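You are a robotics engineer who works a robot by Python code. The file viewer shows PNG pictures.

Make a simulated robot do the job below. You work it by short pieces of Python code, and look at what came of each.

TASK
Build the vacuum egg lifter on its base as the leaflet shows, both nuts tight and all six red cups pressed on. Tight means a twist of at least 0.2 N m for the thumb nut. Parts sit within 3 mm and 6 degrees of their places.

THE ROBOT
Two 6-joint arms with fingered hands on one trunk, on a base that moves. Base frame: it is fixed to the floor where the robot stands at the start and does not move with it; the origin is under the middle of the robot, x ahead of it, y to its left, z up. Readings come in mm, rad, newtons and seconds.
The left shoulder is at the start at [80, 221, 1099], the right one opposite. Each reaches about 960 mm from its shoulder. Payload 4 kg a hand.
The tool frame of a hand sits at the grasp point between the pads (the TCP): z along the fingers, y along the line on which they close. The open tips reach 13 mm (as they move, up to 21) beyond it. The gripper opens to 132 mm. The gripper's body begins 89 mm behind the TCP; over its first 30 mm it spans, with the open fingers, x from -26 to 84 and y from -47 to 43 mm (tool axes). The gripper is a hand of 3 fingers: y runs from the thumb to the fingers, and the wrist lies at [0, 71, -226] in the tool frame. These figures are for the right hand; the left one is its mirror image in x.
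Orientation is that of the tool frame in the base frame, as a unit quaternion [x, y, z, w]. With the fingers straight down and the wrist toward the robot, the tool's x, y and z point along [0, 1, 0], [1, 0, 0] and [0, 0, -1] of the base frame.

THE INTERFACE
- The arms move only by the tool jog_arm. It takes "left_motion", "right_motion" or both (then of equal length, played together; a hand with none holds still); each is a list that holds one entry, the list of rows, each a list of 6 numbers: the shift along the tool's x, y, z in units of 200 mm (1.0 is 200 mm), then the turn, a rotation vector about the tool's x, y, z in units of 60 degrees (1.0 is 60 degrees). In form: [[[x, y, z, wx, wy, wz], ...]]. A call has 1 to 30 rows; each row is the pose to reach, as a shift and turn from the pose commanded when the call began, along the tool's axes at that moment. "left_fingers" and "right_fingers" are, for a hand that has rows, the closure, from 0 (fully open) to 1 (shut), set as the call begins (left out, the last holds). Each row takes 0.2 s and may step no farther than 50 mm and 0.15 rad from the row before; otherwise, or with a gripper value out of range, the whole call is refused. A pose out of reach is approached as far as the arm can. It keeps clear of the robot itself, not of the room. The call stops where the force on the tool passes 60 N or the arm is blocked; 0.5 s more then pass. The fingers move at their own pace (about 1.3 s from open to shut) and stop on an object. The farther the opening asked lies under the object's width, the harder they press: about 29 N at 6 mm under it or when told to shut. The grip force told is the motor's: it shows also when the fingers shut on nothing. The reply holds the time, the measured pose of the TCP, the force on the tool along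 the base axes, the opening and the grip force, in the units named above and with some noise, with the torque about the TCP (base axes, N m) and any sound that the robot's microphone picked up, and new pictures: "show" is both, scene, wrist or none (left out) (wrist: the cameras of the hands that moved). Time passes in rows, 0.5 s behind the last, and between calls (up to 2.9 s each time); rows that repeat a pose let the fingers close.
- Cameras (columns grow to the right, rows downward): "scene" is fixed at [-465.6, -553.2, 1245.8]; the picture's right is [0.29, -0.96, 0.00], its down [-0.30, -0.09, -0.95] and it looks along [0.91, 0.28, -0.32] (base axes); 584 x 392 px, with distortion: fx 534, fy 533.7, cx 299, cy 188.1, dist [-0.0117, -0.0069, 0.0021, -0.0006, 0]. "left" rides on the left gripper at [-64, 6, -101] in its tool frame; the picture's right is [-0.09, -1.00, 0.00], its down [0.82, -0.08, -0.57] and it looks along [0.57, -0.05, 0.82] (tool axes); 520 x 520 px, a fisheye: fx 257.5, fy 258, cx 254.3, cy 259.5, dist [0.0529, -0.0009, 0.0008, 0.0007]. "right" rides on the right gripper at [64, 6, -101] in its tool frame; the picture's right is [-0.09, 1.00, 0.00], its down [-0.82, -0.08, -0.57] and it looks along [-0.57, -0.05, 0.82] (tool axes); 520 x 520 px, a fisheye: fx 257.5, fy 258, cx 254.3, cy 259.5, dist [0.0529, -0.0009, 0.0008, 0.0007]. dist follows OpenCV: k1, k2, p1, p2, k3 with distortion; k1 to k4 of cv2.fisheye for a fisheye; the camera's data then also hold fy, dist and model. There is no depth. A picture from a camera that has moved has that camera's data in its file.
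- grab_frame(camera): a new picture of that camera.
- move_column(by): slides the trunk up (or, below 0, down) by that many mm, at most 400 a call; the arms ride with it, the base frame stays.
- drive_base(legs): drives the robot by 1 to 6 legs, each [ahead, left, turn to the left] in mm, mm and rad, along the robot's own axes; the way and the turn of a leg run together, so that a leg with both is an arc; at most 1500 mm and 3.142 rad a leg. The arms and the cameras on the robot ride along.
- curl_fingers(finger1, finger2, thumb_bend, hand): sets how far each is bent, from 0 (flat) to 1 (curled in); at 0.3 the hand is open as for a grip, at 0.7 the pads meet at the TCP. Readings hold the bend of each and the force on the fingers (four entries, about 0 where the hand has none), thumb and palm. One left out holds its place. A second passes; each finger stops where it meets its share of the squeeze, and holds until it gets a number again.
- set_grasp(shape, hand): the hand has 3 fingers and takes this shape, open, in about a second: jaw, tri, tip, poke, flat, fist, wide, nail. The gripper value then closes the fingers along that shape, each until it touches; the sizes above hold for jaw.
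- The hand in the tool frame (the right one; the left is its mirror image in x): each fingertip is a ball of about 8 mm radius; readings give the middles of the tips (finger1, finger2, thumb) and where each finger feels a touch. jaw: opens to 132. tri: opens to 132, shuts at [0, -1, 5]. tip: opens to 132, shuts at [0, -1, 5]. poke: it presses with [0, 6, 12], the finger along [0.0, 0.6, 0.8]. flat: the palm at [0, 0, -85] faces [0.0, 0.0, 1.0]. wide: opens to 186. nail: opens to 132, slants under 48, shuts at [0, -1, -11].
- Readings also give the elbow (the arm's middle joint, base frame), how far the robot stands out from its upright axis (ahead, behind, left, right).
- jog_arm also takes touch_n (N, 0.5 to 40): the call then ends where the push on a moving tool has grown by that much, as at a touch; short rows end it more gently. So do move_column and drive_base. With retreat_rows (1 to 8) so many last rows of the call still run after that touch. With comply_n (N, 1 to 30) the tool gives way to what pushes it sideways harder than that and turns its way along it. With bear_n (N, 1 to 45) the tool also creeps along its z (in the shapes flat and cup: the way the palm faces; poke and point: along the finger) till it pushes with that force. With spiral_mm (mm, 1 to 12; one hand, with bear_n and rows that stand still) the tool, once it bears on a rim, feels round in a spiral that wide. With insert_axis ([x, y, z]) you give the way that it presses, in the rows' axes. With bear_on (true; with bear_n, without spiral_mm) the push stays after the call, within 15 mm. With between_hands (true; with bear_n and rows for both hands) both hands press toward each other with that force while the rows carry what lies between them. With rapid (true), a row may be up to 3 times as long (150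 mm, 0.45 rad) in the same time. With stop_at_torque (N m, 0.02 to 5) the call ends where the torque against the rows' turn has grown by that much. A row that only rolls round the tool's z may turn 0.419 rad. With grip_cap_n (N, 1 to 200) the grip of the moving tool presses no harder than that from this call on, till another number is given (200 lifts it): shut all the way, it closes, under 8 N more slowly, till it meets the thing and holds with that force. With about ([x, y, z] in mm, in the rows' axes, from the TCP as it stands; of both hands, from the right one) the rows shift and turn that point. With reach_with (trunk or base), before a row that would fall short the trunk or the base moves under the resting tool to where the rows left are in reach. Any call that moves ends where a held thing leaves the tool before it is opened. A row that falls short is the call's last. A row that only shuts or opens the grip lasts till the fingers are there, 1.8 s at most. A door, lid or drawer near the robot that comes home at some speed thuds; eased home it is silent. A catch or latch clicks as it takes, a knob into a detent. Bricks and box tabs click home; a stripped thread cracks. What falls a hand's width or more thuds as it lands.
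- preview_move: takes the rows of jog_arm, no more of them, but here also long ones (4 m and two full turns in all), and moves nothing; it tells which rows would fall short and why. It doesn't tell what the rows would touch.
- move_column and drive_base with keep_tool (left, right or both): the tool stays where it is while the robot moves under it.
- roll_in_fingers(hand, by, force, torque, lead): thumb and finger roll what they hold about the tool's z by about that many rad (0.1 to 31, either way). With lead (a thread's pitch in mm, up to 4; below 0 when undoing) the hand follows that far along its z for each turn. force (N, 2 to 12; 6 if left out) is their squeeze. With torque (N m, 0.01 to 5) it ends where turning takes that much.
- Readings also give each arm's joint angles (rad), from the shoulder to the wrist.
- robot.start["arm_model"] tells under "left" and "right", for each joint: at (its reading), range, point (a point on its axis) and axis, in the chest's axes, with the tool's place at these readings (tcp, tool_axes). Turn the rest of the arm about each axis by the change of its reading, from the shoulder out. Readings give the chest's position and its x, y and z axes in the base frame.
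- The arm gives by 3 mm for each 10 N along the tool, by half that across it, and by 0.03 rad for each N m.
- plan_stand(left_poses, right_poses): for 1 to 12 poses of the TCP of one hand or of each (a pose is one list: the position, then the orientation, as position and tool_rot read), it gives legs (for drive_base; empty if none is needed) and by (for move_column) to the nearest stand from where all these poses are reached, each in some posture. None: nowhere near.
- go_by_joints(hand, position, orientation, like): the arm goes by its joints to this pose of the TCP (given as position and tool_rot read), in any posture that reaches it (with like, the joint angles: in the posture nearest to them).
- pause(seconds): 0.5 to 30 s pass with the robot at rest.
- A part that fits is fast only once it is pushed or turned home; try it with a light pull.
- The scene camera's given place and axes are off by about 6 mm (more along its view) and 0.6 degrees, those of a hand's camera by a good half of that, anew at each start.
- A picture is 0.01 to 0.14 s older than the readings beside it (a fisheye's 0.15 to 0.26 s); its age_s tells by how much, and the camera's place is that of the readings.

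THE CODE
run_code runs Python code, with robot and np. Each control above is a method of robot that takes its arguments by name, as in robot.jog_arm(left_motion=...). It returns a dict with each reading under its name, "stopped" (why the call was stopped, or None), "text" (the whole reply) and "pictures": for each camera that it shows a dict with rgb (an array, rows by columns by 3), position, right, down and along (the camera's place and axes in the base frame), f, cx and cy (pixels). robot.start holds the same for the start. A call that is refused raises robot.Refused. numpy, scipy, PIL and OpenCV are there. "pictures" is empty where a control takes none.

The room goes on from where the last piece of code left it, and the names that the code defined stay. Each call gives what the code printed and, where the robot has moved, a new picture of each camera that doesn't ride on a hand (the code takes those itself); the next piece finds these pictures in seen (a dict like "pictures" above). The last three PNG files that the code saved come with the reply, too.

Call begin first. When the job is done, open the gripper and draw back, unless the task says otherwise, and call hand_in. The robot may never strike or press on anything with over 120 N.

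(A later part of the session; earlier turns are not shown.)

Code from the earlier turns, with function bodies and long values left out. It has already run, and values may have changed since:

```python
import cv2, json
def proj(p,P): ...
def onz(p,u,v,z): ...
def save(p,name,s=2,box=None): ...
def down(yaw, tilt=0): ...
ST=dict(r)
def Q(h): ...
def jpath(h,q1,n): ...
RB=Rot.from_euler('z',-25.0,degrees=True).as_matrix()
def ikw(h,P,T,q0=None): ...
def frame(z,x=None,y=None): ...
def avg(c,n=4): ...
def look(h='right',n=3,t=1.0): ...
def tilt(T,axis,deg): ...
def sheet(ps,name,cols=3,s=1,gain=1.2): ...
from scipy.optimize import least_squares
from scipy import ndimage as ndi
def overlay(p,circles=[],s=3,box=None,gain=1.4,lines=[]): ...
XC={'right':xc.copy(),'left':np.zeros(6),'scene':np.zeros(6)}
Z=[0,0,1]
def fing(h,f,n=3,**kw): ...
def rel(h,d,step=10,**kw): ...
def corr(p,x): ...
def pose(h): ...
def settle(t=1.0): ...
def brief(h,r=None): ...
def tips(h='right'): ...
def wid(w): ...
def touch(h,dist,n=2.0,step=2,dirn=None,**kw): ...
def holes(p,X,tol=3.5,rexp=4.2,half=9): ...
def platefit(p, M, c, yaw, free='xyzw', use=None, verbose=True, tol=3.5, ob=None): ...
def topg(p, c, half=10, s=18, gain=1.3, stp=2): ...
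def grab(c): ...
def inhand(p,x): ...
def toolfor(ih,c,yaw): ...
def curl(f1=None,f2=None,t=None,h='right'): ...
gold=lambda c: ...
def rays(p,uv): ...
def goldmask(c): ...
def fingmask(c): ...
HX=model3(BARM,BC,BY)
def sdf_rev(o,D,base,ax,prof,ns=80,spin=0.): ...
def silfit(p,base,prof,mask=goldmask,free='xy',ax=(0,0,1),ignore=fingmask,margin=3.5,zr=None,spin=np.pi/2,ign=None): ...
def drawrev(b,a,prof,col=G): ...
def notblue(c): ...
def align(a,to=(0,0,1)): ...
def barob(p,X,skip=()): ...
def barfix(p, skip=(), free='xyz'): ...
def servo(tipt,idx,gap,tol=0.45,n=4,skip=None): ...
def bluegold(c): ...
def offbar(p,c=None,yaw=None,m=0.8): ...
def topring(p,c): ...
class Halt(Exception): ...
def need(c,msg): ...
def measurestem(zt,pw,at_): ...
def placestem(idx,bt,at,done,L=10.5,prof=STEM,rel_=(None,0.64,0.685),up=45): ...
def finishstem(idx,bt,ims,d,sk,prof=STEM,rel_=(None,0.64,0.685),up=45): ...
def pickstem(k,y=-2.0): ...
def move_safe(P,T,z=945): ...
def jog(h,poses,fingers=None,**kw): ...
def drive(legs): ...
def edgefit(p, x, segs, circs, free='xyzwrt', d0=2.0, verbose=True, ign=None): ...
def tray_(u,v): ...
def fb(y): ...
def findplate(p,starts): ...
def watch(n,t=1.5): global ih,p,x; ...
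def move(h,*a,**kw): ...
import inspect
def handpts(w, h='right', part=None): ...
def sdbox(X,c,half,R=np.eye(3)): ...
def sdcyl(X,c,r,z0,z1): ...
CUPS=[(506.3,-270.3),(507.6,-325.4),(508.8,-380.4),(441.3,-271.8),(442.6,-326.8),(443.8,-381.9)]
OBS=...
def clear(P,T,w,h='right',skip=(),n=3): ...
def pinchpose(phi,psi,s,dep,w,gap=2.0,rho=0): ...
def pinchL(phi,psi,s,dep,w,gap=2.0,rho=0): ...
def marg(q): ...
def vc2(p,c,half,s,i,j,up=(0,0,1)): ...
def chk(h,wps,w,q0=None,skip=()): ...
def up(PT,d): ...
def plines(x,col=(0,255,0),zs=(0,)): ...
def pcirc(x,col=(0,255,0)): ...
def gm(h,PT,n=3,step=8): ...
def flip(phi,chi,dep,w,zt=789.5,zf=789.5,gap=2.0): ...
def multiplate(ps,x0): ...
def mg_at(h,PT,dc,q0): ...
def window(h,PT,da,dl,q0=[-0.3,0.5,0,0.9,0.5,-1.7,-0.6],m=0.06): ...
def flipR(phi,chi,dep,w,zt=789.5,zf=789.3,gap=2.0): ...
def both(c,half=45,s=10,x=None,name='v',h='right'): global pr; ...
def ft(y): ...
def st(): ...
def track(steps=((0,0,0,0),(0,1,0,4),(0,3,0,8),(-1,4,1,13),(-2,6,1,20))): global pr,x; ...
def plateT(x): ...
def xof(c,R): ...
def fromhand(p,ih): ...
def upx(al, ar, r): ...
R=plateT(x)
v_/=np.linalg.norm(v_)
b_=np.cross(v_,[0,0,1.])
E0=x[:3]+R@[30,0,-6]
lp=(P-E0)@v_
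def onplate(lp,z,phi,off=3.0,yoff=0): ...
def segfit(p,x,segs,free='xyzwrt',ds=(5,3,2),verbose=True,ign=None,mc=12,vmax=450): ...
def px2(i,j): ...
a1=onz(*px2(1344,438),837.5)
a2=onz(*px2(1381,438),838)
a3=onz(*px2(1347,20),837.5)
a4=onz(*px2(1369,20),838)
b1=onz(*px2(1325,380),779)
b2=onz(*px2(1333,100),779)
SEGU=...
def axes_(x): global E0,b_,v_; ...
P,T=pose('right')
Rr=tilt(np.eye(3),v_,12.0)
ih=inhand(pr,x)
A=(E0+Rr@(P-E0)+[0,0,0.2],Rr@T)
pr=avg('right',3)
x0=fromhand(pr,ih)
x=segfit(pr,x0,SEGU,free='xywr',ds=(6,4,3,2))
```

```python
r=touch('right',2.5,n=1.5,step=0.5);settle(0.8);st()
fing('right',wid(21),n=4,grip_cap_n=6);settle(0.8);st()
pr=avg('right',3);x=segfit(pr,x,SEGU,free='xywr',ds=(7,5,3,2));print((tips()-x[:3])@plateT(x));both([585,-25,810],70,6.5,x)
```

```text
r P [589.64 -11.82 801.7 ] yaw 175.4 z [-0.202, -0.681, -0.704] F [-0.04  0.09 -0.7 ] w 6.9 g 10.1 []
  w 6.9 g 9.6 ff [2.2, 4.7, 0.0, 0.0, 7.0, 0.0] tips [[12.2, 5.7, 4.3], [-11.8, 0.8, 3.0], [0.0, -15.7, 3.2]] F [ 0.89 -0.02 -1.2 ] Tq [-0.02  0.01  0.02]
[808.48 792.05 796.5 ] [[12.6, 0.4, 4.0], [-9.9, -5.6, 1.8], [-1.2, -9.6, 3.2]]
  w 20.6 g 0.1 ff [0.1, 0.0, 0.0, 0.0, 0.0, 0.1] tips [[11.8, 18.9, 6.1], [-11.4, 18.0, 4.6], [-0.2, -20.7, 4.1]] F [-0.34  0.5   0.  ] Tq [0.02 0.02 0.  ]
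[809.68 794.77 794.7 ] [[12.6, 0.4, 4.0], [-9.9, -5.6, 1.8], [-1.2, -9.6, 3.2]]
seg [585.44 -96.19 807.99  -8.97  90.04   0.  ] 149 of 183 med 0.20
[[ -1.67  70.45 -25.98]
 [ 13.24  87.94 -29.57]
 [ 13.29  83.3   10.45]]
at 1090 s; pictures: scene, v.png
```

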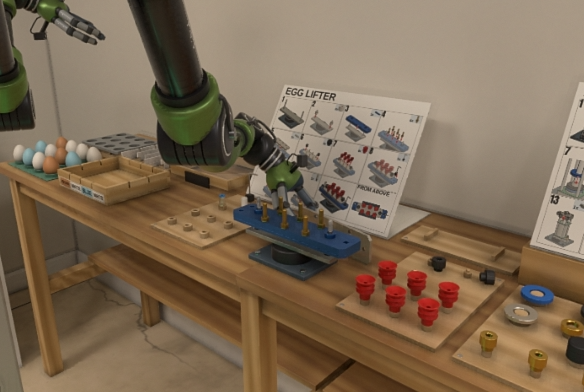

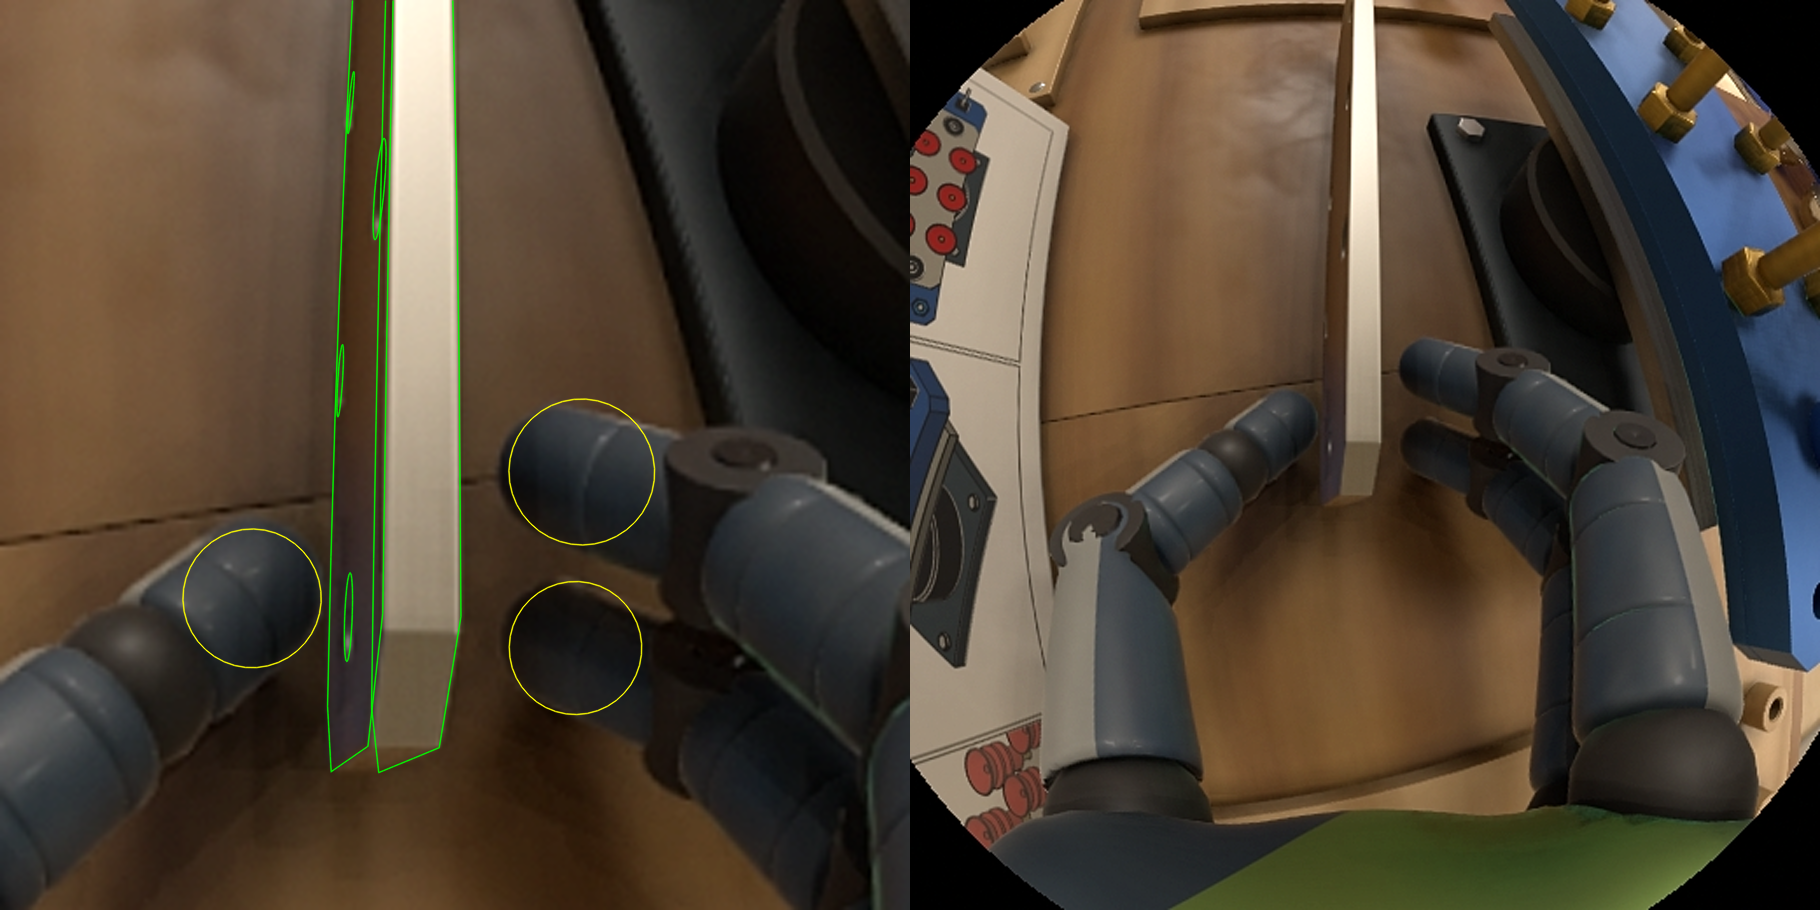

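```python
axes_(x);P,T=pose('right');lp=(P-E0)@v_
A=onplate(lp-2,806,46,yoff=-0.5);B=onplate(lp-20,818,62,yoff=-0.5);C=onplate(25,829,90,yoff=-0.5)
chk('right',[(P,T),A,B,C],21)
move('right',*A,step=2,astep=0.04);settle(0.8);print((tips()-x[:3])@plateT(x))
move('right',*B,step=5,astep=0.06);move('right',*C,step=6,astep=0.06);settle(1.0);brief('right')
pr=avg('right',3);SEGV=[((-30,-94,0),(-30,94,0)),((-30,-94,-6),(-30,94,-6)),((30,-94,0),(30,0,0)),((-30,-94,0),(-30,-94,-6)),((-30,94,0),(-30,94,-6))]
x=segfit(pr,x,SEGV,free='xywr',ds=(5,3,2));print((tips()-x[:3])@plateT(x));both([585,-70,825],70,6.5,x)
```

```text
to [594.82 -14.16 806.  ] margin 0.36 [('table', (7.7, 'f2')), ('bar', (23.4, 'f1')), ('foot', (23.8, 'f2'))]
to [592.01 -31.94 818.  ] margin 0.44 [('table', (8.9, 'f2')), ('bar', (20.8, 'f1'))]
to [585.86 -70.95 829.  ] margin 0.33 [('stem1', (10.1, 'f1')), ('bar', (14.0, 'f1')), ('stem0', (18.9, 'f2')), ('table', (20.8, 'f2'))]
r P [596.78 -13.89 806.  ] yaw 171.1 z [-0.106, -0.689, -0.717] F [-0.07  0.63 -0.7 ] w 20.6 g 0.0 []
[[ -1.75  69.91 -21.98]
 [ 13.31  87.61 -21.05]
 [  5.04  79.95  17.63]]
r P [591.37 -32.08 817.9 ] yaw 171.2 z [-0.074, -0.464, -0.883] F [0.01 0.45 1.2 ] w 20.6 g 0.1 []
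r P [587.23 -72.19 829.1 ] yaw 171.2 z [0.0, 0.0, -1.0] F [ 0.25 -0.54 -0.1 ] w 20.6 g 0.1 []
r P [587.09 -72.14 828.8 ] yaw 171.2 z [-0.001, -0.002, -1.0] F [-0.58 -1.59  0.1 ] w 20.6 g 0.0 
seg [583.98 -92.88 807.99  -9.02  93.69   0.  ] 121 of 163 med 0.11
[[-13.55   9.86 -21.02]
 [-15.08  33.06 -20.27]
 [-18.06  21.96  18.34]]
at 1097 s; pictures: scene, v.png
```

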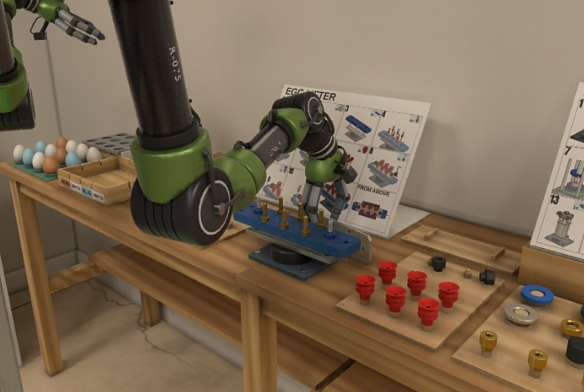

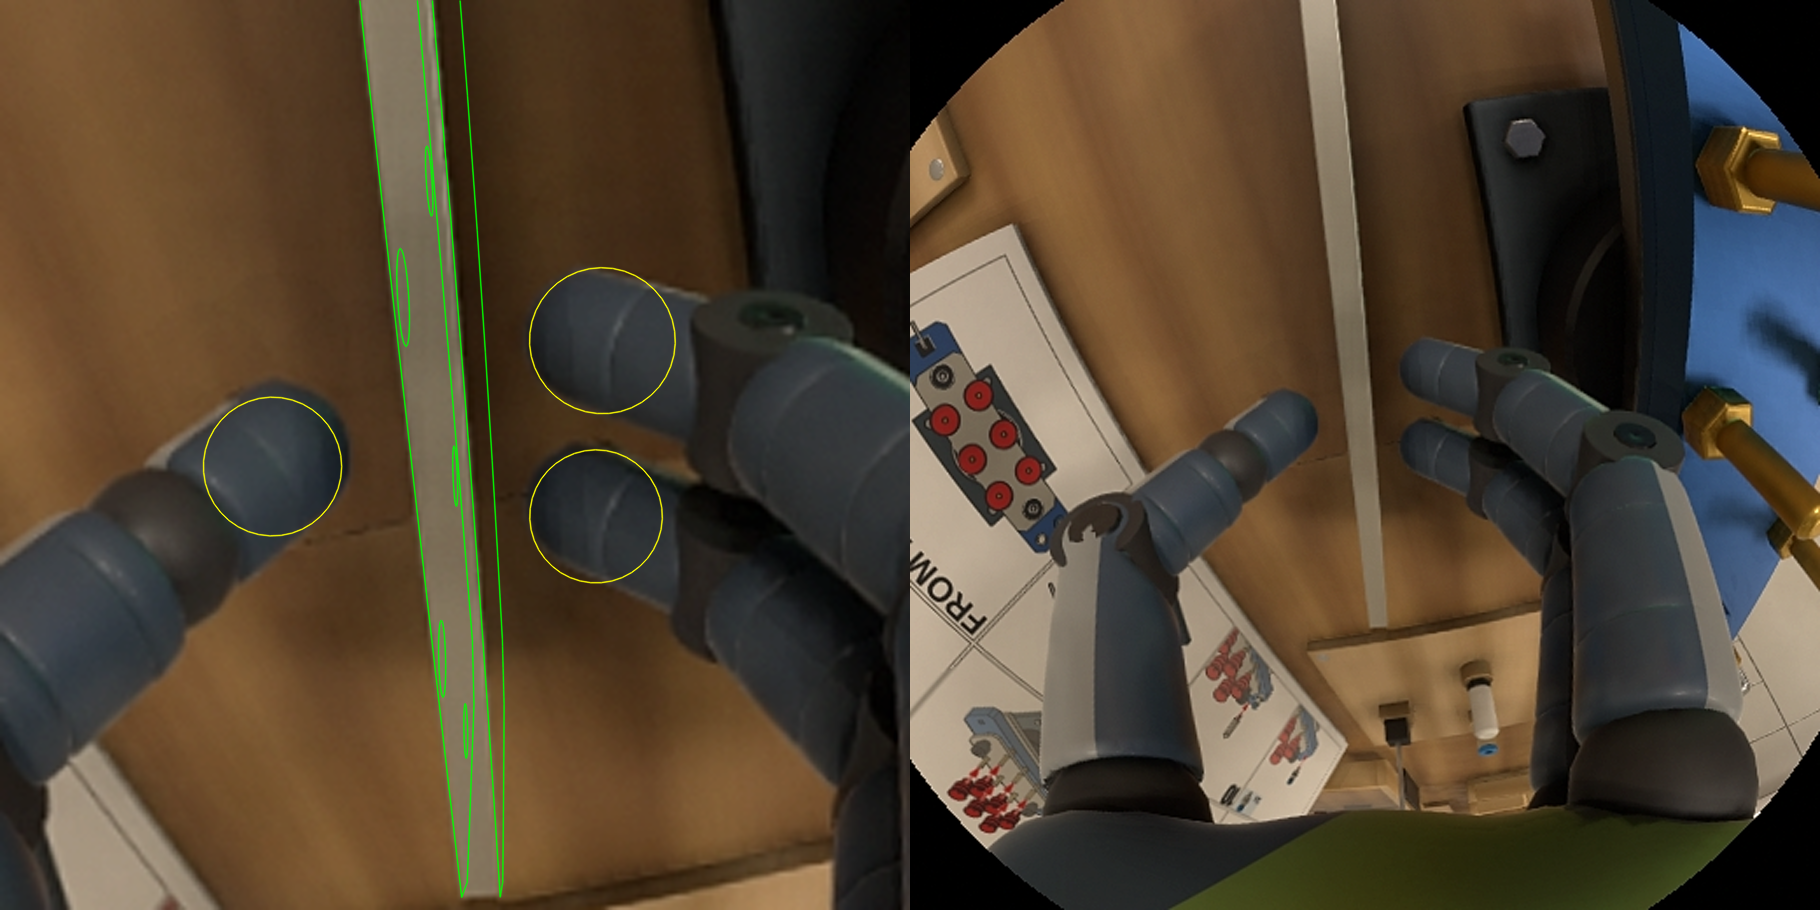

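```python
x[4]=90;x[:2]=[585.5,-95.3]
fing('right',wid(10),n=3,grip_cap_n=5);st()
fing('right',1.0,n=5,grip_cap_n=6);st()
fing('right',1.0,n=4,grip_cap_n=28);settle(0.6);st()
pr=avg('right',2);x=segfit(pr,x,SEGV,free='xw');ih=inhand(pr,x)
rel('right',[0,0,15],step=4);settle(1.5);st();print(ST['right_mean force'])
pr=avg('right',2);x=fromhand(pr,ih);both([585,-70,835],70,6.5,x)
```

```text
w 9.5 g 0.0 ff [0.1, 0.0, 0.1, 0.0, 0.0, 0.0] tips [[11.6, 12.7, 5.0], [-12.5, 12.5, 4.6], [0.0, -13.7, 3.1]] F [-1.11  0.48  0.2 ] Tq [-0.02  0.02  0.  ]
[823.97 824.34 825.84] [[12.6, 0.4, 4.0], [-9.9, -5.6, 1.8], [-1.2, -9.6, 3.2]]
  w 1.0 g 5.9 ff [3.3, 3.1, 0.0, 0.0, 6.5, 0.1] tips [[11.9, 8.9, 5.2], [-11.8, 9.2, 5.6], [-0.1, -10.1, 4.4]] F [ 0.85 -0.16 -0.3 ] Tq [-0.01  0.02 -0.01]
[823.76 823.34 824.55] [[11.7, 3.2, 5.3], [-10.6, 3.6, 4.8], [0.1, -2.8, 3.7]]
  w 1.7 g 27.8 ff [13.8, 13.1, 0.0, 0.0, 26.6, 0.1] tips [[11.9, 8.9, 5.2], [-12.0, 8.8, 4.2], [-0.4, -7.9, 3.4]] F [-1.27 -0.59  0.5 ] Tq [-0.02 -0.02 -0.03]
[823.76 824.74 825.55] [[12.0, 3.5, 5.7], [-11.5, 3.1, 5.6], [-0.5, -2.4, 3.7]]
seg [583.74 -95.3  807.99  -9.61  90.     0.  ] 114 of 163 med 0.21
r P [584.99 -72.35 845.4 ] yaw 171.2 z [0.0, 0.0, -1.0] F [ 0.54  0.03 -1.9 ] w 1.6 g 28.4 []
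  w 1.5 g 28.1 ff [13.3, 14.3, 0.0, 0.0, 27.5, 0.0] tips [[11.9, 8.9, 5.2], [-12.0, 8.8, 4.2], [-0.4, -7.9, 3.4]] F [ 0.13 -0.27 -2.5 ] Tq [ 0.03 -0.01 -0.03]
[839.12 840.11 840.91] [[11.9, 3.8, 4.7], [-10.7, 2.5, 3.8], [0.3, -2.6, 4.0]]
[-0.11, 0.01, -1.83]
at 1104 s; pictures: scene, v.png
```

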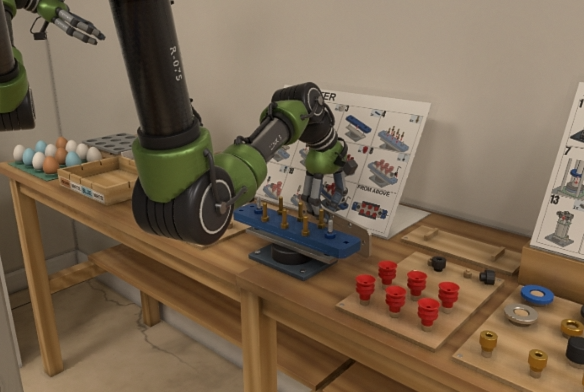

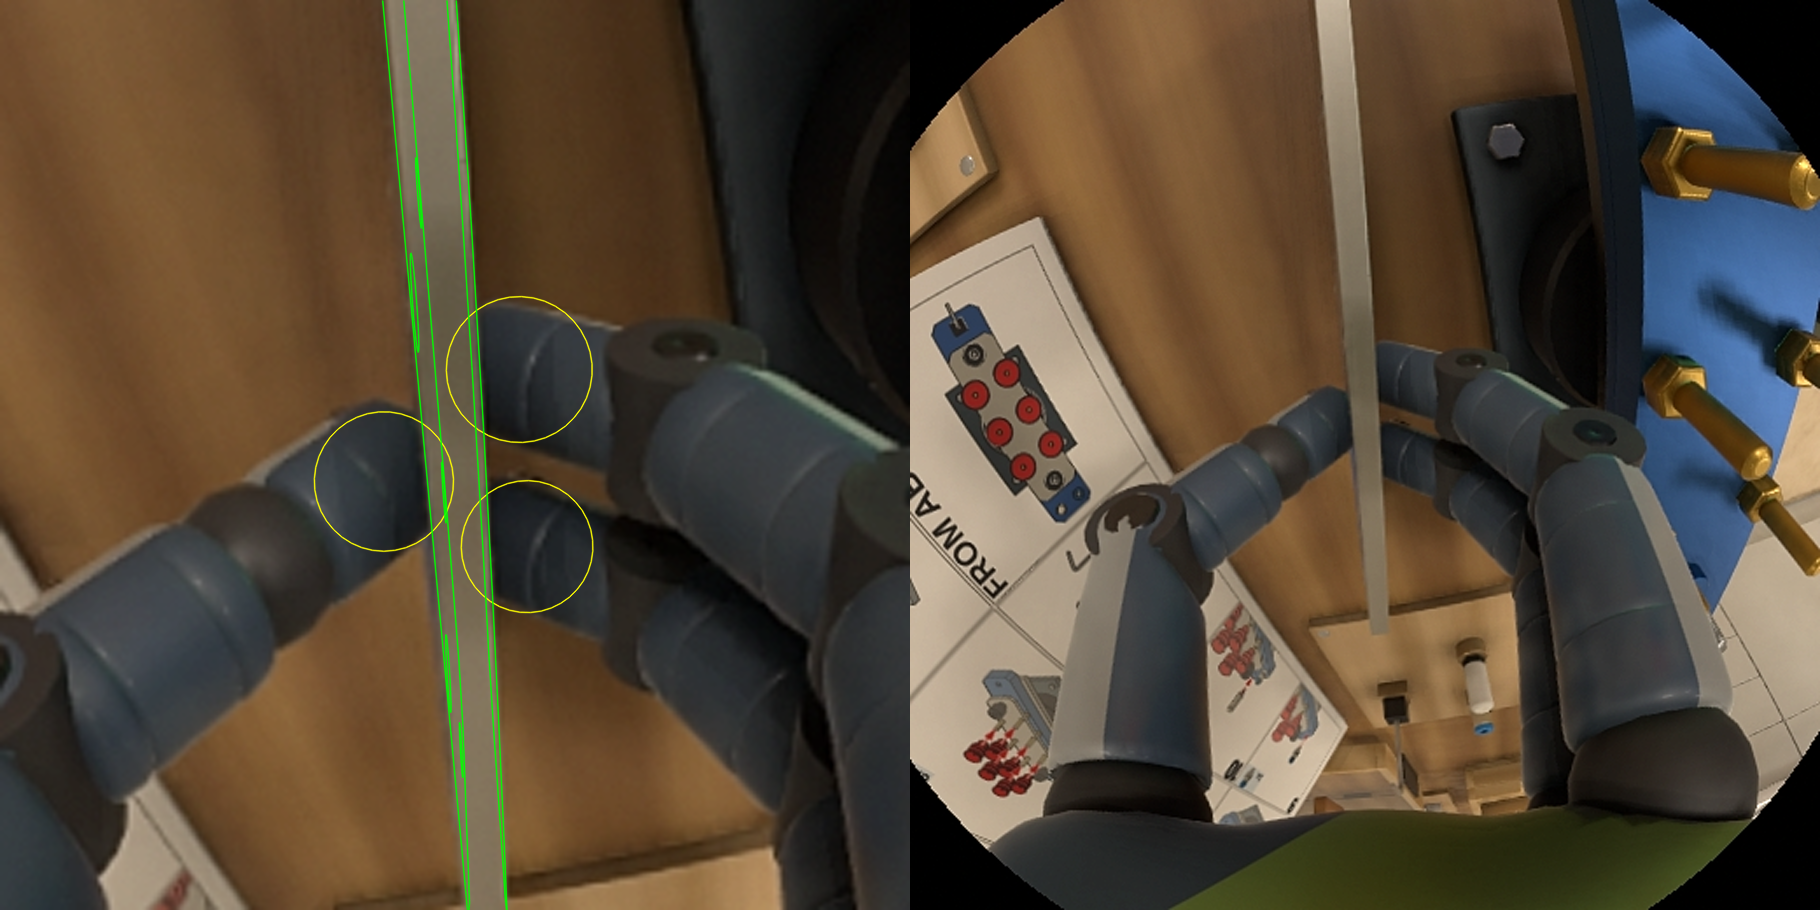

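```python
print(ih[0],np.round(ih[1],2))
move('right',[580,-72,1000],step=15)
Th=tilt(frame([1,0,0],y=[0,0,1]),[0,0,1],1.3)
for P in ([466.5,-97.6,1000],[466.5,-97.6,885],[400,-97.6,885]):
    print(P,[np.round(q,2).tolist() for q in ikw('right',P,Th)])
print(Q('right'))
def platepts(P,T):
    o=np.array([[a,l,-3] for a in (-30,30) for l in np.linspace(-103,103,7)],float);return (o@ih[1].T+ih[0])@T.T+P
def pclear(P,T,skip=()):
    X=platepts(P,T);return min((round(float(f(X).min())-3,1),o) for o,f in OBS.items() if o not in skip)
```

```text
[23.77 -2.2  20.03] [[-0.   -1.    0.01]
 [-0.   -0.01 -1.  ]
 [ 1.   -0.   -0.  ]]
r P [ 578.11  -72.03 1002.2 ] yaw 171.2 z [0.0, 0.0, -1.0] F [-0.96 -0.78 -1.8 ] w 1.6 g 28.2 []
[466.5, -97.6, 1000] [[-0.58, -0.7, 0.0, 2.41, -0.52, -0.99, 0.7], [-0.58, -0.7, 0.0, 2.41, 2.62, 0.99, -2.44]]
[466.5, -97.6, 885] [[-0.58, -0.66, 0.0, 2.05, -0.67, -0.73, 0.93], [-0.58, -0.66, 0.0, 2.05, 2.47, 0.73, -2.21]]
[400, -97.6, 885] [[-1.04, -0.78, 0.0, 2.09, -0.9, -0.99, 1.42], [-1.04, -0.78, 0.0, 2.09, 2.24, 0.99, -1.72]]
[-0.28  0.23  0.    2.12 -0.28 -1.69 -2.82]
at 1106 s; pictures: scene
```

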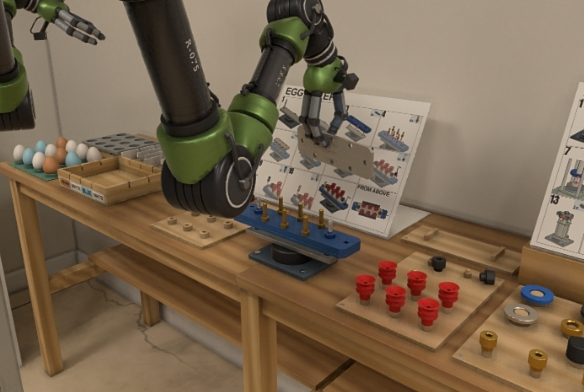

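```python
drive([[-150,-130,-0.016]]);brief('right');brief('left');st()
for P in ([450,-97.6,1000],[466.5,-97.6,885],[400,-97.6,885]):
    print(P,[np.round(q,2).tolist() for q in ikw('right',P,Th)])
qh,e=ikw('right',[450,-97.6,1010],Th,[0.2,-0.1,0,2.0,0.2,-1.2,-0.2]);print(qh,e)
ps=jpath('right',qh,28)
for P,T in ps[1::3]+[ps[-1]]: print(P,np.round(T[:,2],2),np.round(T[:,1],2),clear(P,T,6,n=1),pclear(P,T))
```

```text
[] [-127.3, -37.2, -0.437] [ -98.03  -88.63 1373.4 ]
r P [ 426.81 -209.22 1001.3 ] yaw 170.5 z [-0.001, -0.002, -1.0] F [-0.78  0.96 -2.  ] w 1.3 g 28.3 
l P [ 339.33  440.03 1171.8 ] yaw 221.2 z [0.556, -0.643, -0.528] F [-0.07  0.63  0.5 ] w 19.1 g 0.1 
  w 1.3 g 28.3 ff [13.7, 13.2, 0.0, 0.0, 26.8, 0.0] tips [[12.5, 8.5, 5.4], [-12.0, 8.8, 4.2], [-0.4, -7.9, 3.4]] F [-0.78  0.96 -2.  ] Tq [ 0.05 -0.01  0.02]
[995.93 997.09 997.89] [[12.1, 2.9, 5.3], [-10.6, 2.6, 4.0], [0.4, -3.4, 3.9]]
[450, -97.6, 1000] [[-0.7, -0.14, 0.0, 2.04, -0.54, -1.2, 0.69], [-0.7, -0.14, 0.0, 2.04, 2.6, 1.2, -2.45]]
[466.5, -97.6, 885] [[-0.67, -0.12, 0.0, 1.68, -0.63, -0.91, 0.87], [-0.67, -0.12, 0.0, 1.68, 2.51, 0.91, -2.27]]
[400, -97.6, 885] [[-0.82, -0.25, 0.0, 1.8, -0.71, -0.99, 1.02], [-0.82, -0.25, 0.0, 1.8, 2.43, 0.99, -2.12]]
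[-0.7  -0.13  0.    2.06 -0.54 -1.23  0.68] 1.155223908856358e-06
[ 427.73 -179.29  992.37] [ 0.04  0.14 -0.99] [-0.95  0.32  0.  ] [(103.0, 't', 'stud1')] (60.0, 'stem5')
[ 433.44 -137.95  984.71] [ 0.15  0.32 -0.93] [-0.84  0.54  0.05] [(82.3, 't', 'stem5')] (52.5, 'stem5')
[ 442.72 -103.22  983.44] [ 0.29  0.47 -0.84] [-0.7   0.7   0.15] [(79.7, 't', 'stem5')] (45.0, 'stem4')
[453.38 -77.05 987.4 ] [ 0.44  0.56 -0.7 ] [-0.54  0.79  0.29] [(82.1, 't', 'stem4')] (36.9, 'stem4')
[463.16 -60.57 994.82] [ 0.6   0.59 -0.55] [-0.37  0.81  0.46] [(89.1, 't', 'stem4')] (33.4, 'stem3')
[ 470.01  -53.94 1003.48] [ 0.74  0.55 -0.38] [-0.23  0.74  0.63] [(93.8, 't', 'stem5')] (44.5, 'stem3')
[ 472.32  -56.45 1010.94] [ 0.86  0.46 -0.23] [-0.11  0.61  0.79] [(90.1, 't', 'stem5')] (59.8, 'stud0')
[ 469.11  -66.56 1014.81] [ 0.94  0.32 -0.1 ] [-0.04  0.41  0.91] [(87.2, 't', 'stem4')] (83.8, 'stud0')
[ 460.03  -82.06 1013.05] [ 0.99  0.15 -0.02] [-0.    0.17  0.99] [(84.1, 't', 'stem4')] (109.0, 'stud0')
[ 450.8   -94.09 1008.02] [1.   0.03 0.  ] [-0.  0.  1.] [(83.5, 't', 'stem4')] (116.4, 'stem2')
at 1110 s; pictures: scene
```

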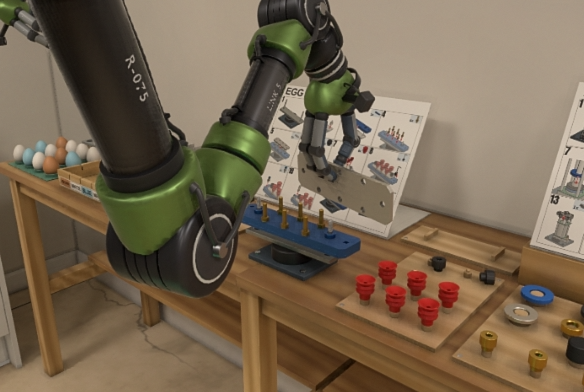

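```python
ps=jpath('right',qh,40);ps=[(P+[0,0,25*np.sin(np.pi*(i+1)/40)],T) for i,(P,T) in enumerate(ps)]
r=jog('right',ps[:20]);need(not r['stopped'],r['stopped']);r=jog('right',ps[20:]);brief('right',r)
move('right',[455,-97.6,960],Th);settle(1);st();print(Q('right'),RB.T@np.array(ST['right_elbow']))
pr=avg('right',2);x=fromhand(pr,ih);print(x);both([480,-75,930],80,6,x)
```

```text
r P [ 449.61  -93.44 1007.1 ] yaw 238.3 z [1.0, 0.029, 0.001] F [-0.62 -1.28 -2.  ] w 1.4 g 27.8 []
r P [451.9  -99.99 958.7 ] yaw 0.0 z [1.0, 0.03, -0.0] F [-0.48  0.33 -1.  ] w 1.3 g 28.4 []
  w 1.3 g 28.1 ff [13.9, 13.4, 0.1, 0.0, 29.1, 0.1] tips [[12.2, 7.7, 5.1], [-12.0, 8.8, 4.2], [0.0, -9.4, 3.8]] F [0.03 1.12 0.1 ] Tq [-0.09  0.01 -0.02]
[966.09 967.2  948.99] [[11.5, 1.8, 3.7], [-12.1, 2.7, 4.5], [-0.1, -2.6, 3.5]]
[-0.69 -0.15  0.    1.93 -0.56 -1.1   0.75] [ -39.24 -325.92  997.8 ]
[ 471.27  -74.89  955.8  -178.96  179.8    -0.79]
at 1121 s; pictures: scene, v.png
```

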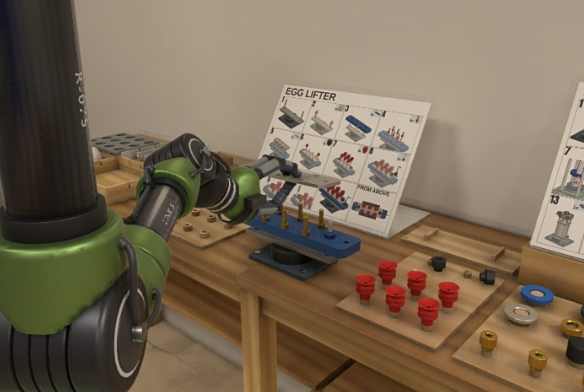

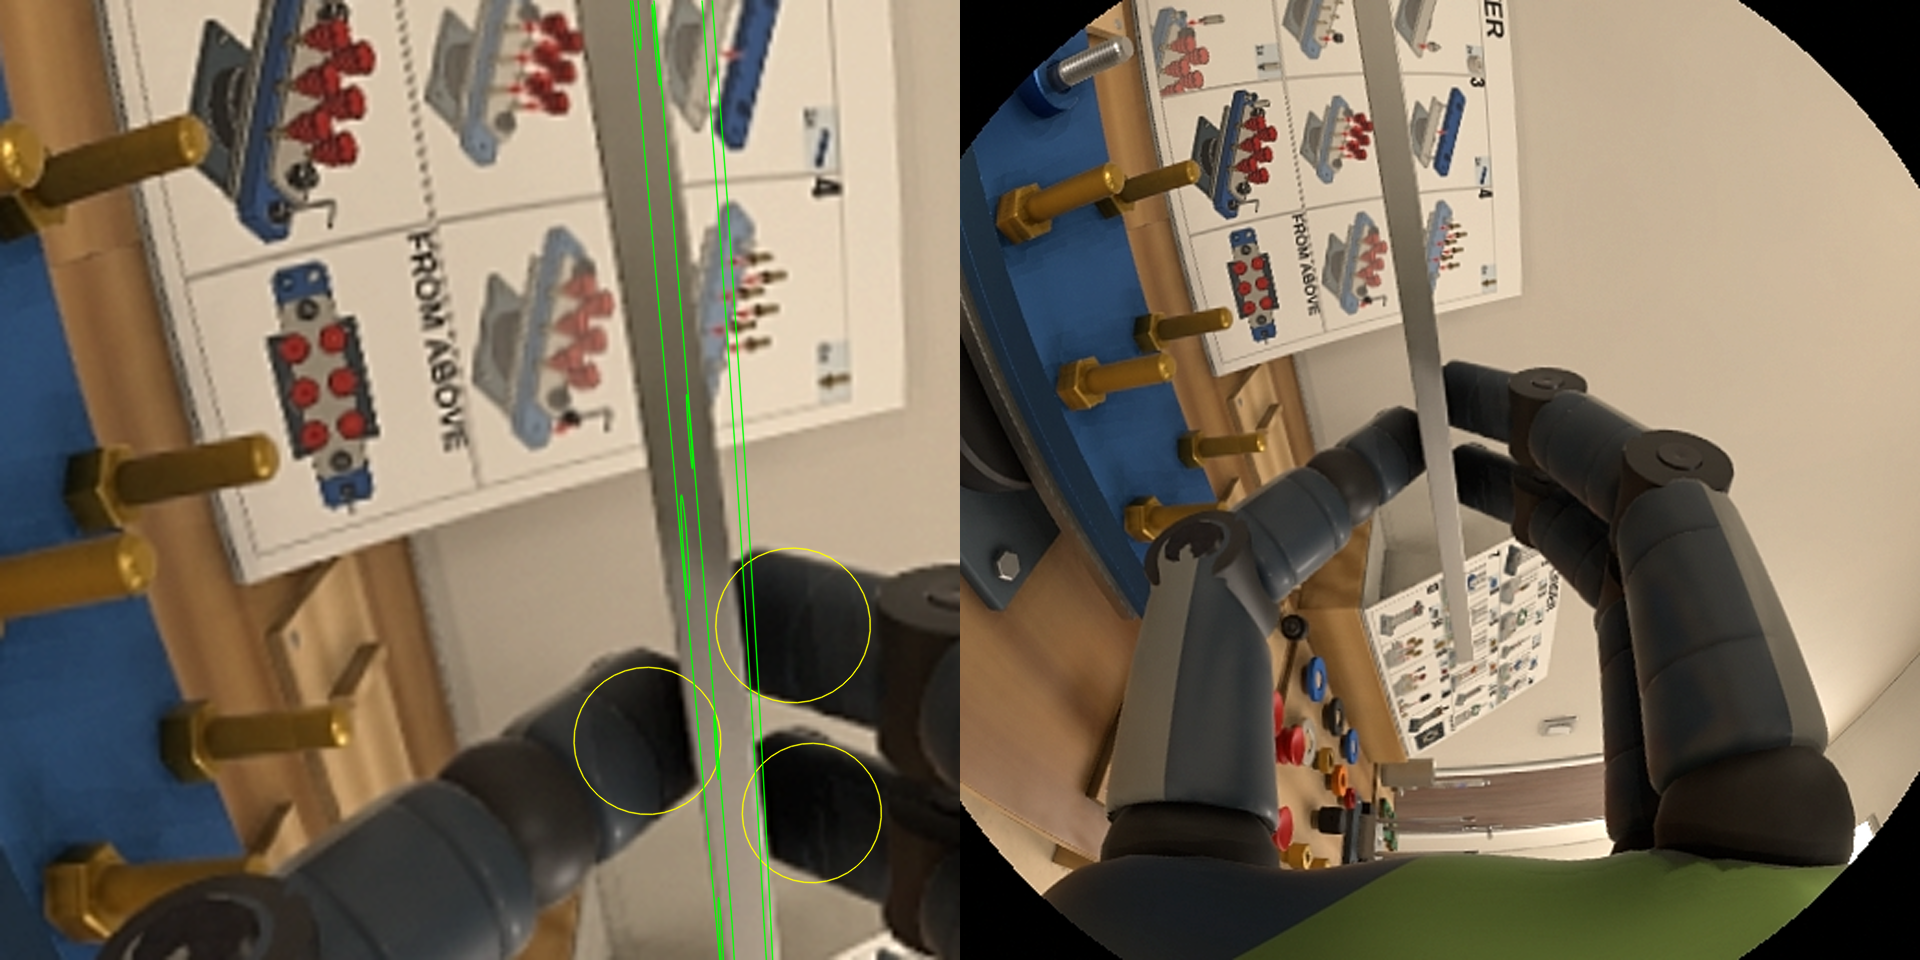

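```python
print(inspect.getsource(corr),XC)
for yaw in (160,180,200):
    print(yaw,[np.round(q,2).tolist() for q in ikw('left',[540,-30,1070],down(yaw))])
ql,e=ikw('left',[540,-20,1080],down(200),[0.3,0.6,0,1.6,0.3,-1.8,-2.7]);print(ql,e)
ps=jpath('left',ql,20)
for P,T in ps[1::3]+[ps[-1]]: print(P,np.round(T[:,2],2),clear(P,T,100,'left',n=1))
```

```text
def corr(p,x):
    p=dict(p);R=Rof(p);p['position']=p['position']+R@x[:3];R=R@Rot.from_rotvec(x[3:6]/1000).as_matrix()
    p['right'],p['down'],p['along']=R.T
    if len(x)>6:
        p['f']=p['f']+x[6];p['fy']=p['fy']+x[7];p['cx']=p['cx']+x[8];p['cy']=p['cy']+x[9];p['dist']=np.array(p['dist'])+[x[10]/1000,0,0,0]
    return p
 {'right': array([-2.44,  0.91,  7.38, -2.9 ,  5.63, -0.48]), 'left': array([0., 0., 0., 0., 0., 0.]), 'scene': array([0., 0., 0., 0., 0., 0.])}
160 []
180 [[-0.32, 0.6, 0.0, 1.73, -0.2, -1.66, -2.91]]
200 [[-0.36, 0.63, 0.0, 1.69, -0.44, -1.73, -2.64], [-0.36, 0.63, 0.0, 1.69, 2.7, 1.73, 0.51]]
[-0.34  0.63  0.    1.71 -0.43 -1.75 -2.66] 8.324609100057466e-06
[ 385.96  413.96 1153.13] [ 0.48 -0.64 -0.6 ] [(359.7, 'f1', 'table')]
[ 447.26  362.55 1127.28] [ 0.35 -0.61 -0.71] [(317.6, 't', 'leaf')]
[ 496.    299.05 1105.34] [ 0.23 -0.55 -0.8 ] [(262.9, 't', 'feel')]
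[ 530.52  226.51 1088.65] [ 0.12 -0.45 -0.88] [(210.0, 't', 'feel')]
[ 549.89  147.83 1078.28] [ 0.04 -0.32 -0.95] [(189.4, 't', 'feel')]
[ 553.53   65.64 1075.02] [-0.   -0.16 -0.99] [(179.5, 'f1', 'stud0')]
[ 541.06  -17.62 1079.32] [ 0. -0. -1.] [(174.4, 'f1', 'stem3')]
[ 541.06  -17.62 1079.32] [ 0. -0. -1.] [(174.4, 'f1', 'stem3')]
at 1121 s; pictures: none, as the robot has not moved
```

```python
fing('left',0,n=2)
r=jog('left',ps[:15]);pA=look('left');r=jog('left',ps[15:]);brief('left',r);pB=look('left')
sheet([pA,pB],'v',2,1.8,1.0)
```

```text
l P [ 539.16  -17.15 1080.3 ] yaw 200.2 z [-0.006, 0.0, -1.0] F [ 0.67 -0.02 -0.2 ] w 131.7 g 0.0 []
at 1131 s; pictures: scene, v.png
```

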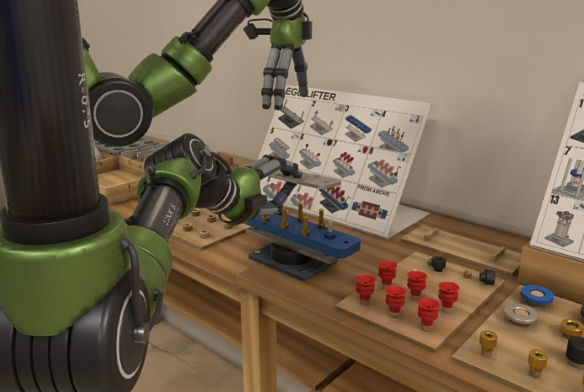

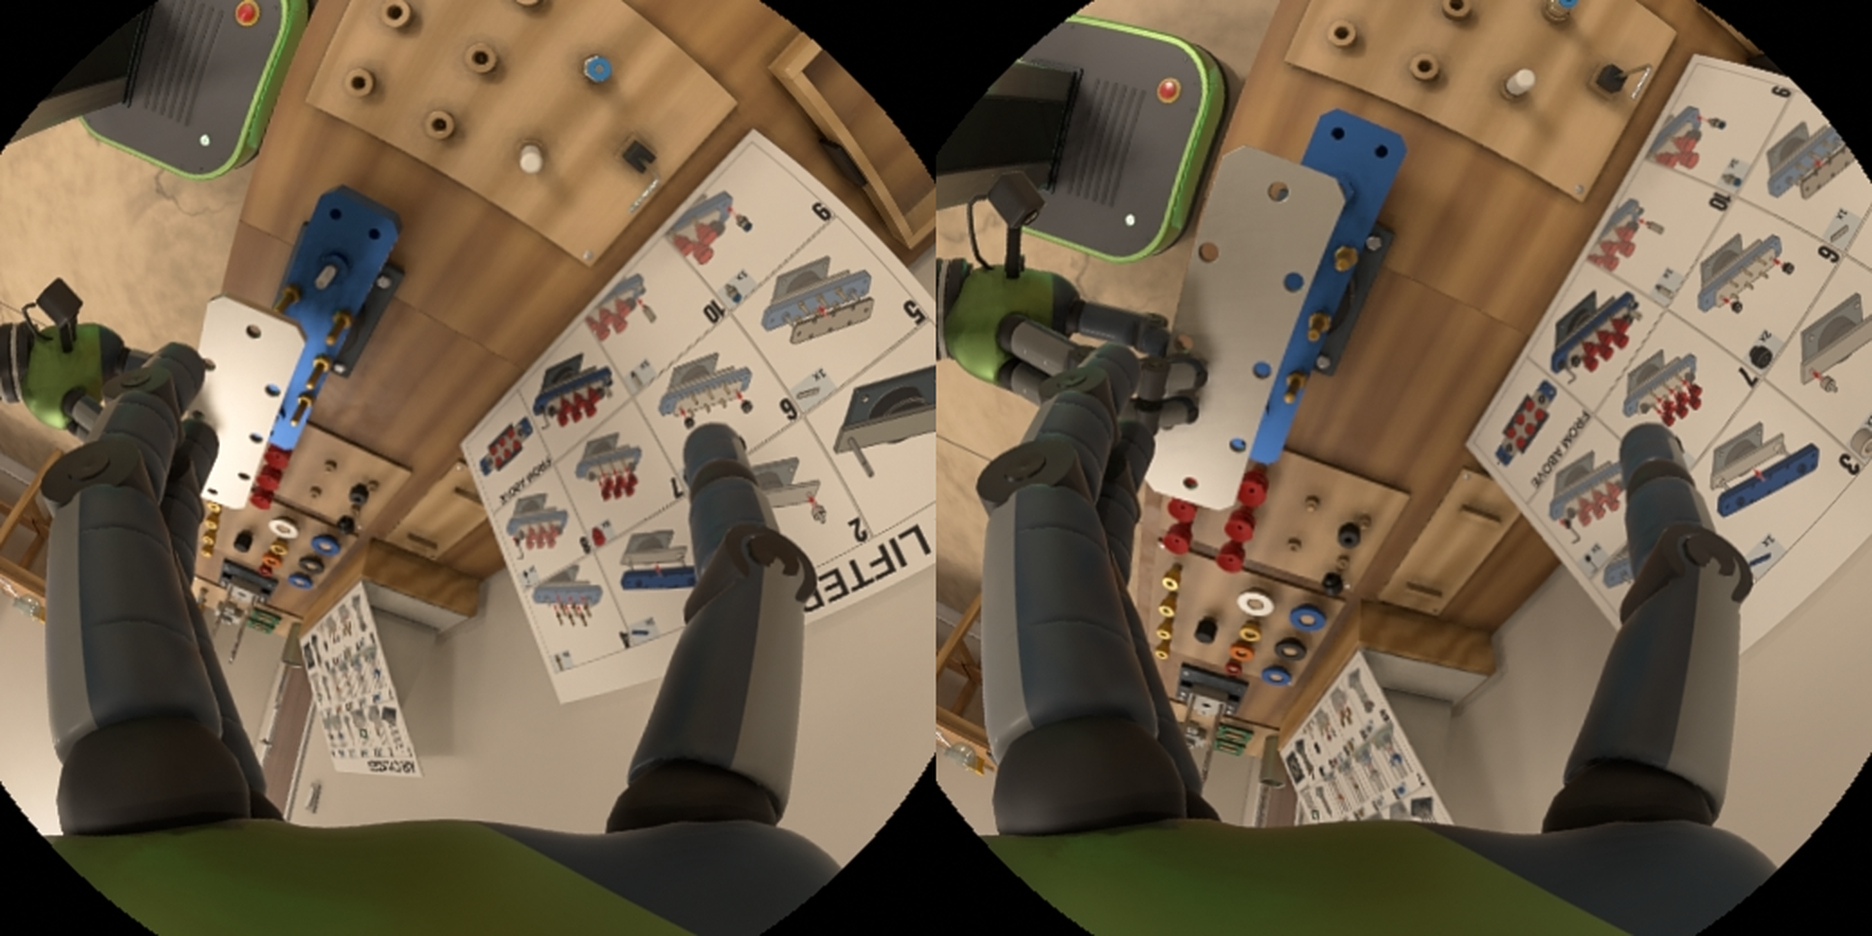

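```python
move('right',[412,-97.6,960],Th);move('right',[412,-97.6,915],Th);print(clear(*pose('right'),6),pclear(*pose('right')))
move('left',[508,-78,1012],down(188));settle(2.0);pL=avg('left',5)
XT=np.array([[*h[:2],889.4] for h in HX[:6]]+[[485.5,14.5,885],[489.7,-161.5,885]])
cs=[(t,4,Z,(0,255,0)) for t in XT]+[(h,4.2,Z,(0,255,0)) for h in HX[6:]]
save(overlay(pL,cs,4,(130,0,400,330),1.0),'v',1)
```

```text
r P [412.58 -94.71 961.9 ] yaw 264.9 z [1.0, 0.027, 0.001] F [-0.45  0.01 -2.  ] w 1.3 g 27.7 []
r P [413.77 -97.02 916.6 ] yaw 238.3 z [1.0, 0.029, 0.002] F [ 0.86  0.51 -2.1 ] w 1.3 g 28.4 []
[(41.6, 't', 'stem4'), (44.3, 't', 'stem5'), (50.6, 'f1', 'stem4')] (23.4, 'stem4')
l P [ 506.21  -80.4  1008.3 ] yaw 188.0 z [0.001, 0.006, -1.0] F [-0.5  -0.12 -0.1 ] w 131.7 g 0.1 []
at 1137 s; pictures: scene, v.png
```

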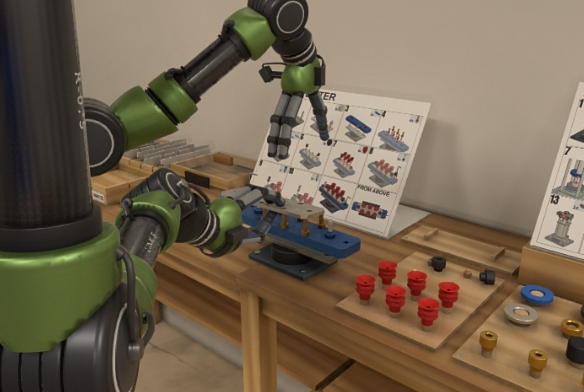

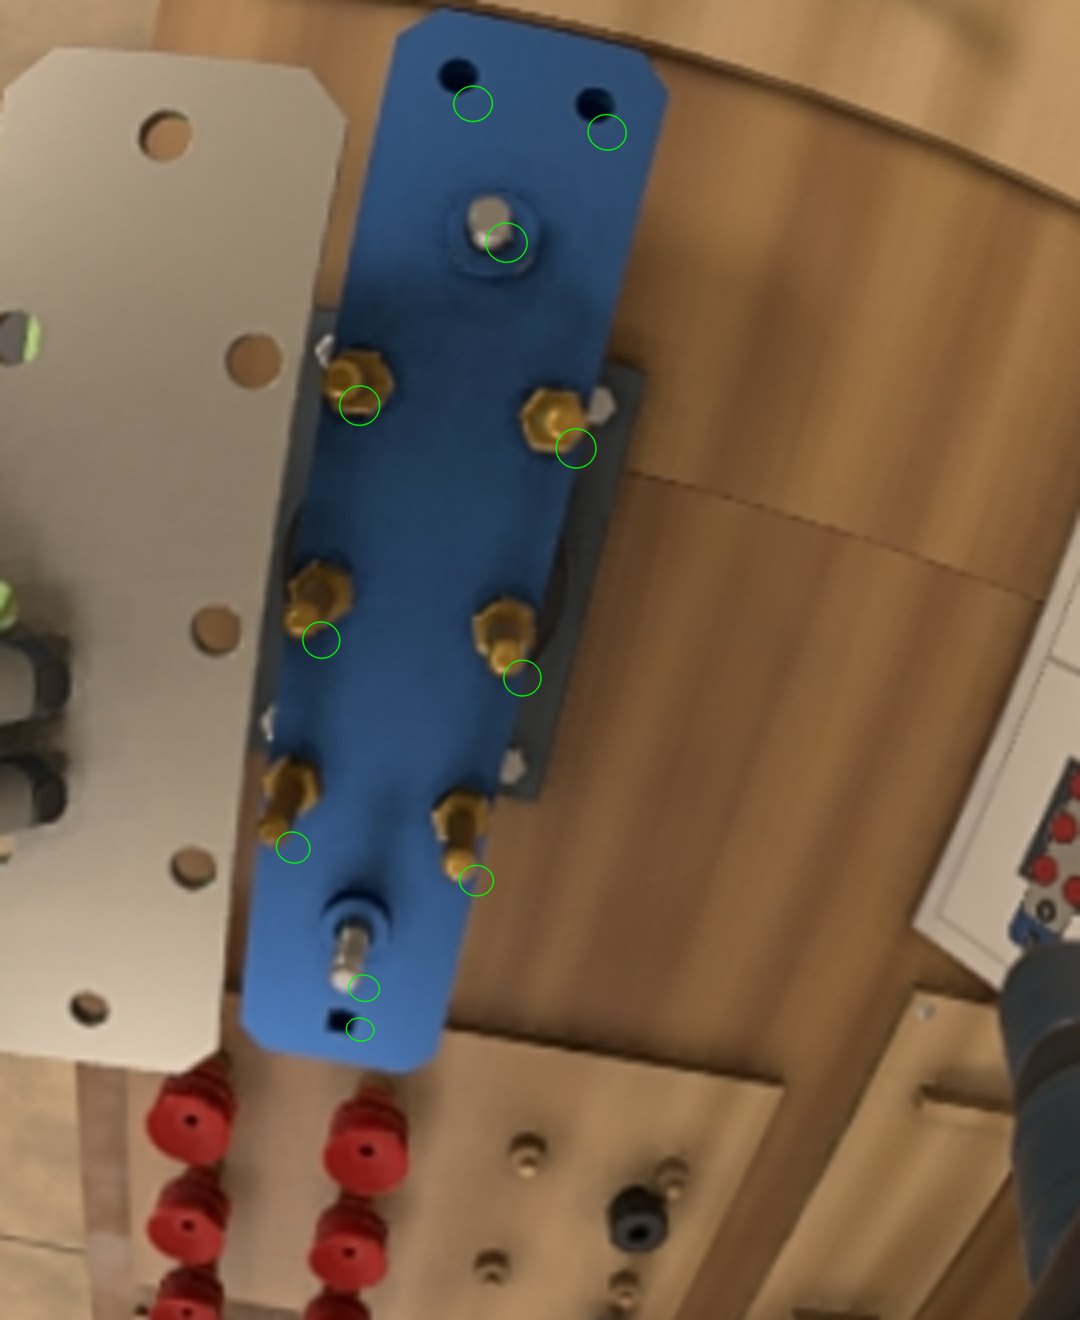

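```python
obs=[(HX[7],458,76),(HX[6],595,105),(HX[8],340,1020),(XT[6],489,219),(XT[7],346,975),(XT[0],558,420),(XT[1],505,658),(XT[2],458,864),(XT[3],342,378),(XT[4],301,621),(XT[5],273,831),
 ([*CUPS[0],823.7],366,1151),([*CUPS[1],823.7],349,1252),([*CUPS[3],823.7],190,1121),([*CUPS[4],823.7],187,1225)]
X3=np.array([o[0] for o in obs],float);U2=np.array([[o[1]/4+130-0.375,o[2]/4-0.375] for o in obs])
s=least_squares(lambda z:np.r_[(proj(corr(pL,z),X3)-U2).ravel(),z[:3]/20,z[3:]/40],np.zeros(6),loss='soft_l1',f_scale=0.4);print(s.x,np.round(s.fun[:-6].reshape(-1,2),2).tolist())
XC['left']=s.x.copy();pL=corr(pL,s.x);CAM={k:pL[k] for k in('position','right','down','along')}
def lcam(n=3):
    p=avg('left',n);p.update(CAM);return p
P,T=pose('right');x0=np.r_[P+T@[23.8,3,20],1.3,3,0]
x=findplate(pL,[x0,x0+[3,0,-2,0,0,-2],x0+[0,3,-2,2,0,-2],x0+[0,-3,-2,-2,0,-2]])
cs=[(t,4,Z,(0,255,0)) for t in XT]+[(h,4.2,Z,(0,255,0)) for h in HX[6:]]
save(overlay(pL,cs+pcirc(x),4,(90,0,360,330),1.0,plines(x)),'v',1);print(P,T.T@(x[:3]-P))
```

```text
[ 2.64  3.46  6.01  3.7   4.71 -1.43] [[-0.08, 0.41], [-0.34, 0.27], [0.82, 0.21], [0.17, -1.47], [-0.16, 0.4], [0.57, 0.32], [0.2, -0.36], [0.38, 0.33], [-0.61, 0.03], [-0.16, -0.79], [-0.21, 0.06], [-0.01, -0.35], [-0.23, 0.11], [0.02, -0.52], [0.01, -0.12]]
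edge [431.86 -73.98 916.47   1.47   5.3   -1.51] 249 med 0.22
score 250.42926
[412.95 -97.34 915.8 ] [22.87  0.62 19.5 ]
at 1137 s; pictures: v.png
```

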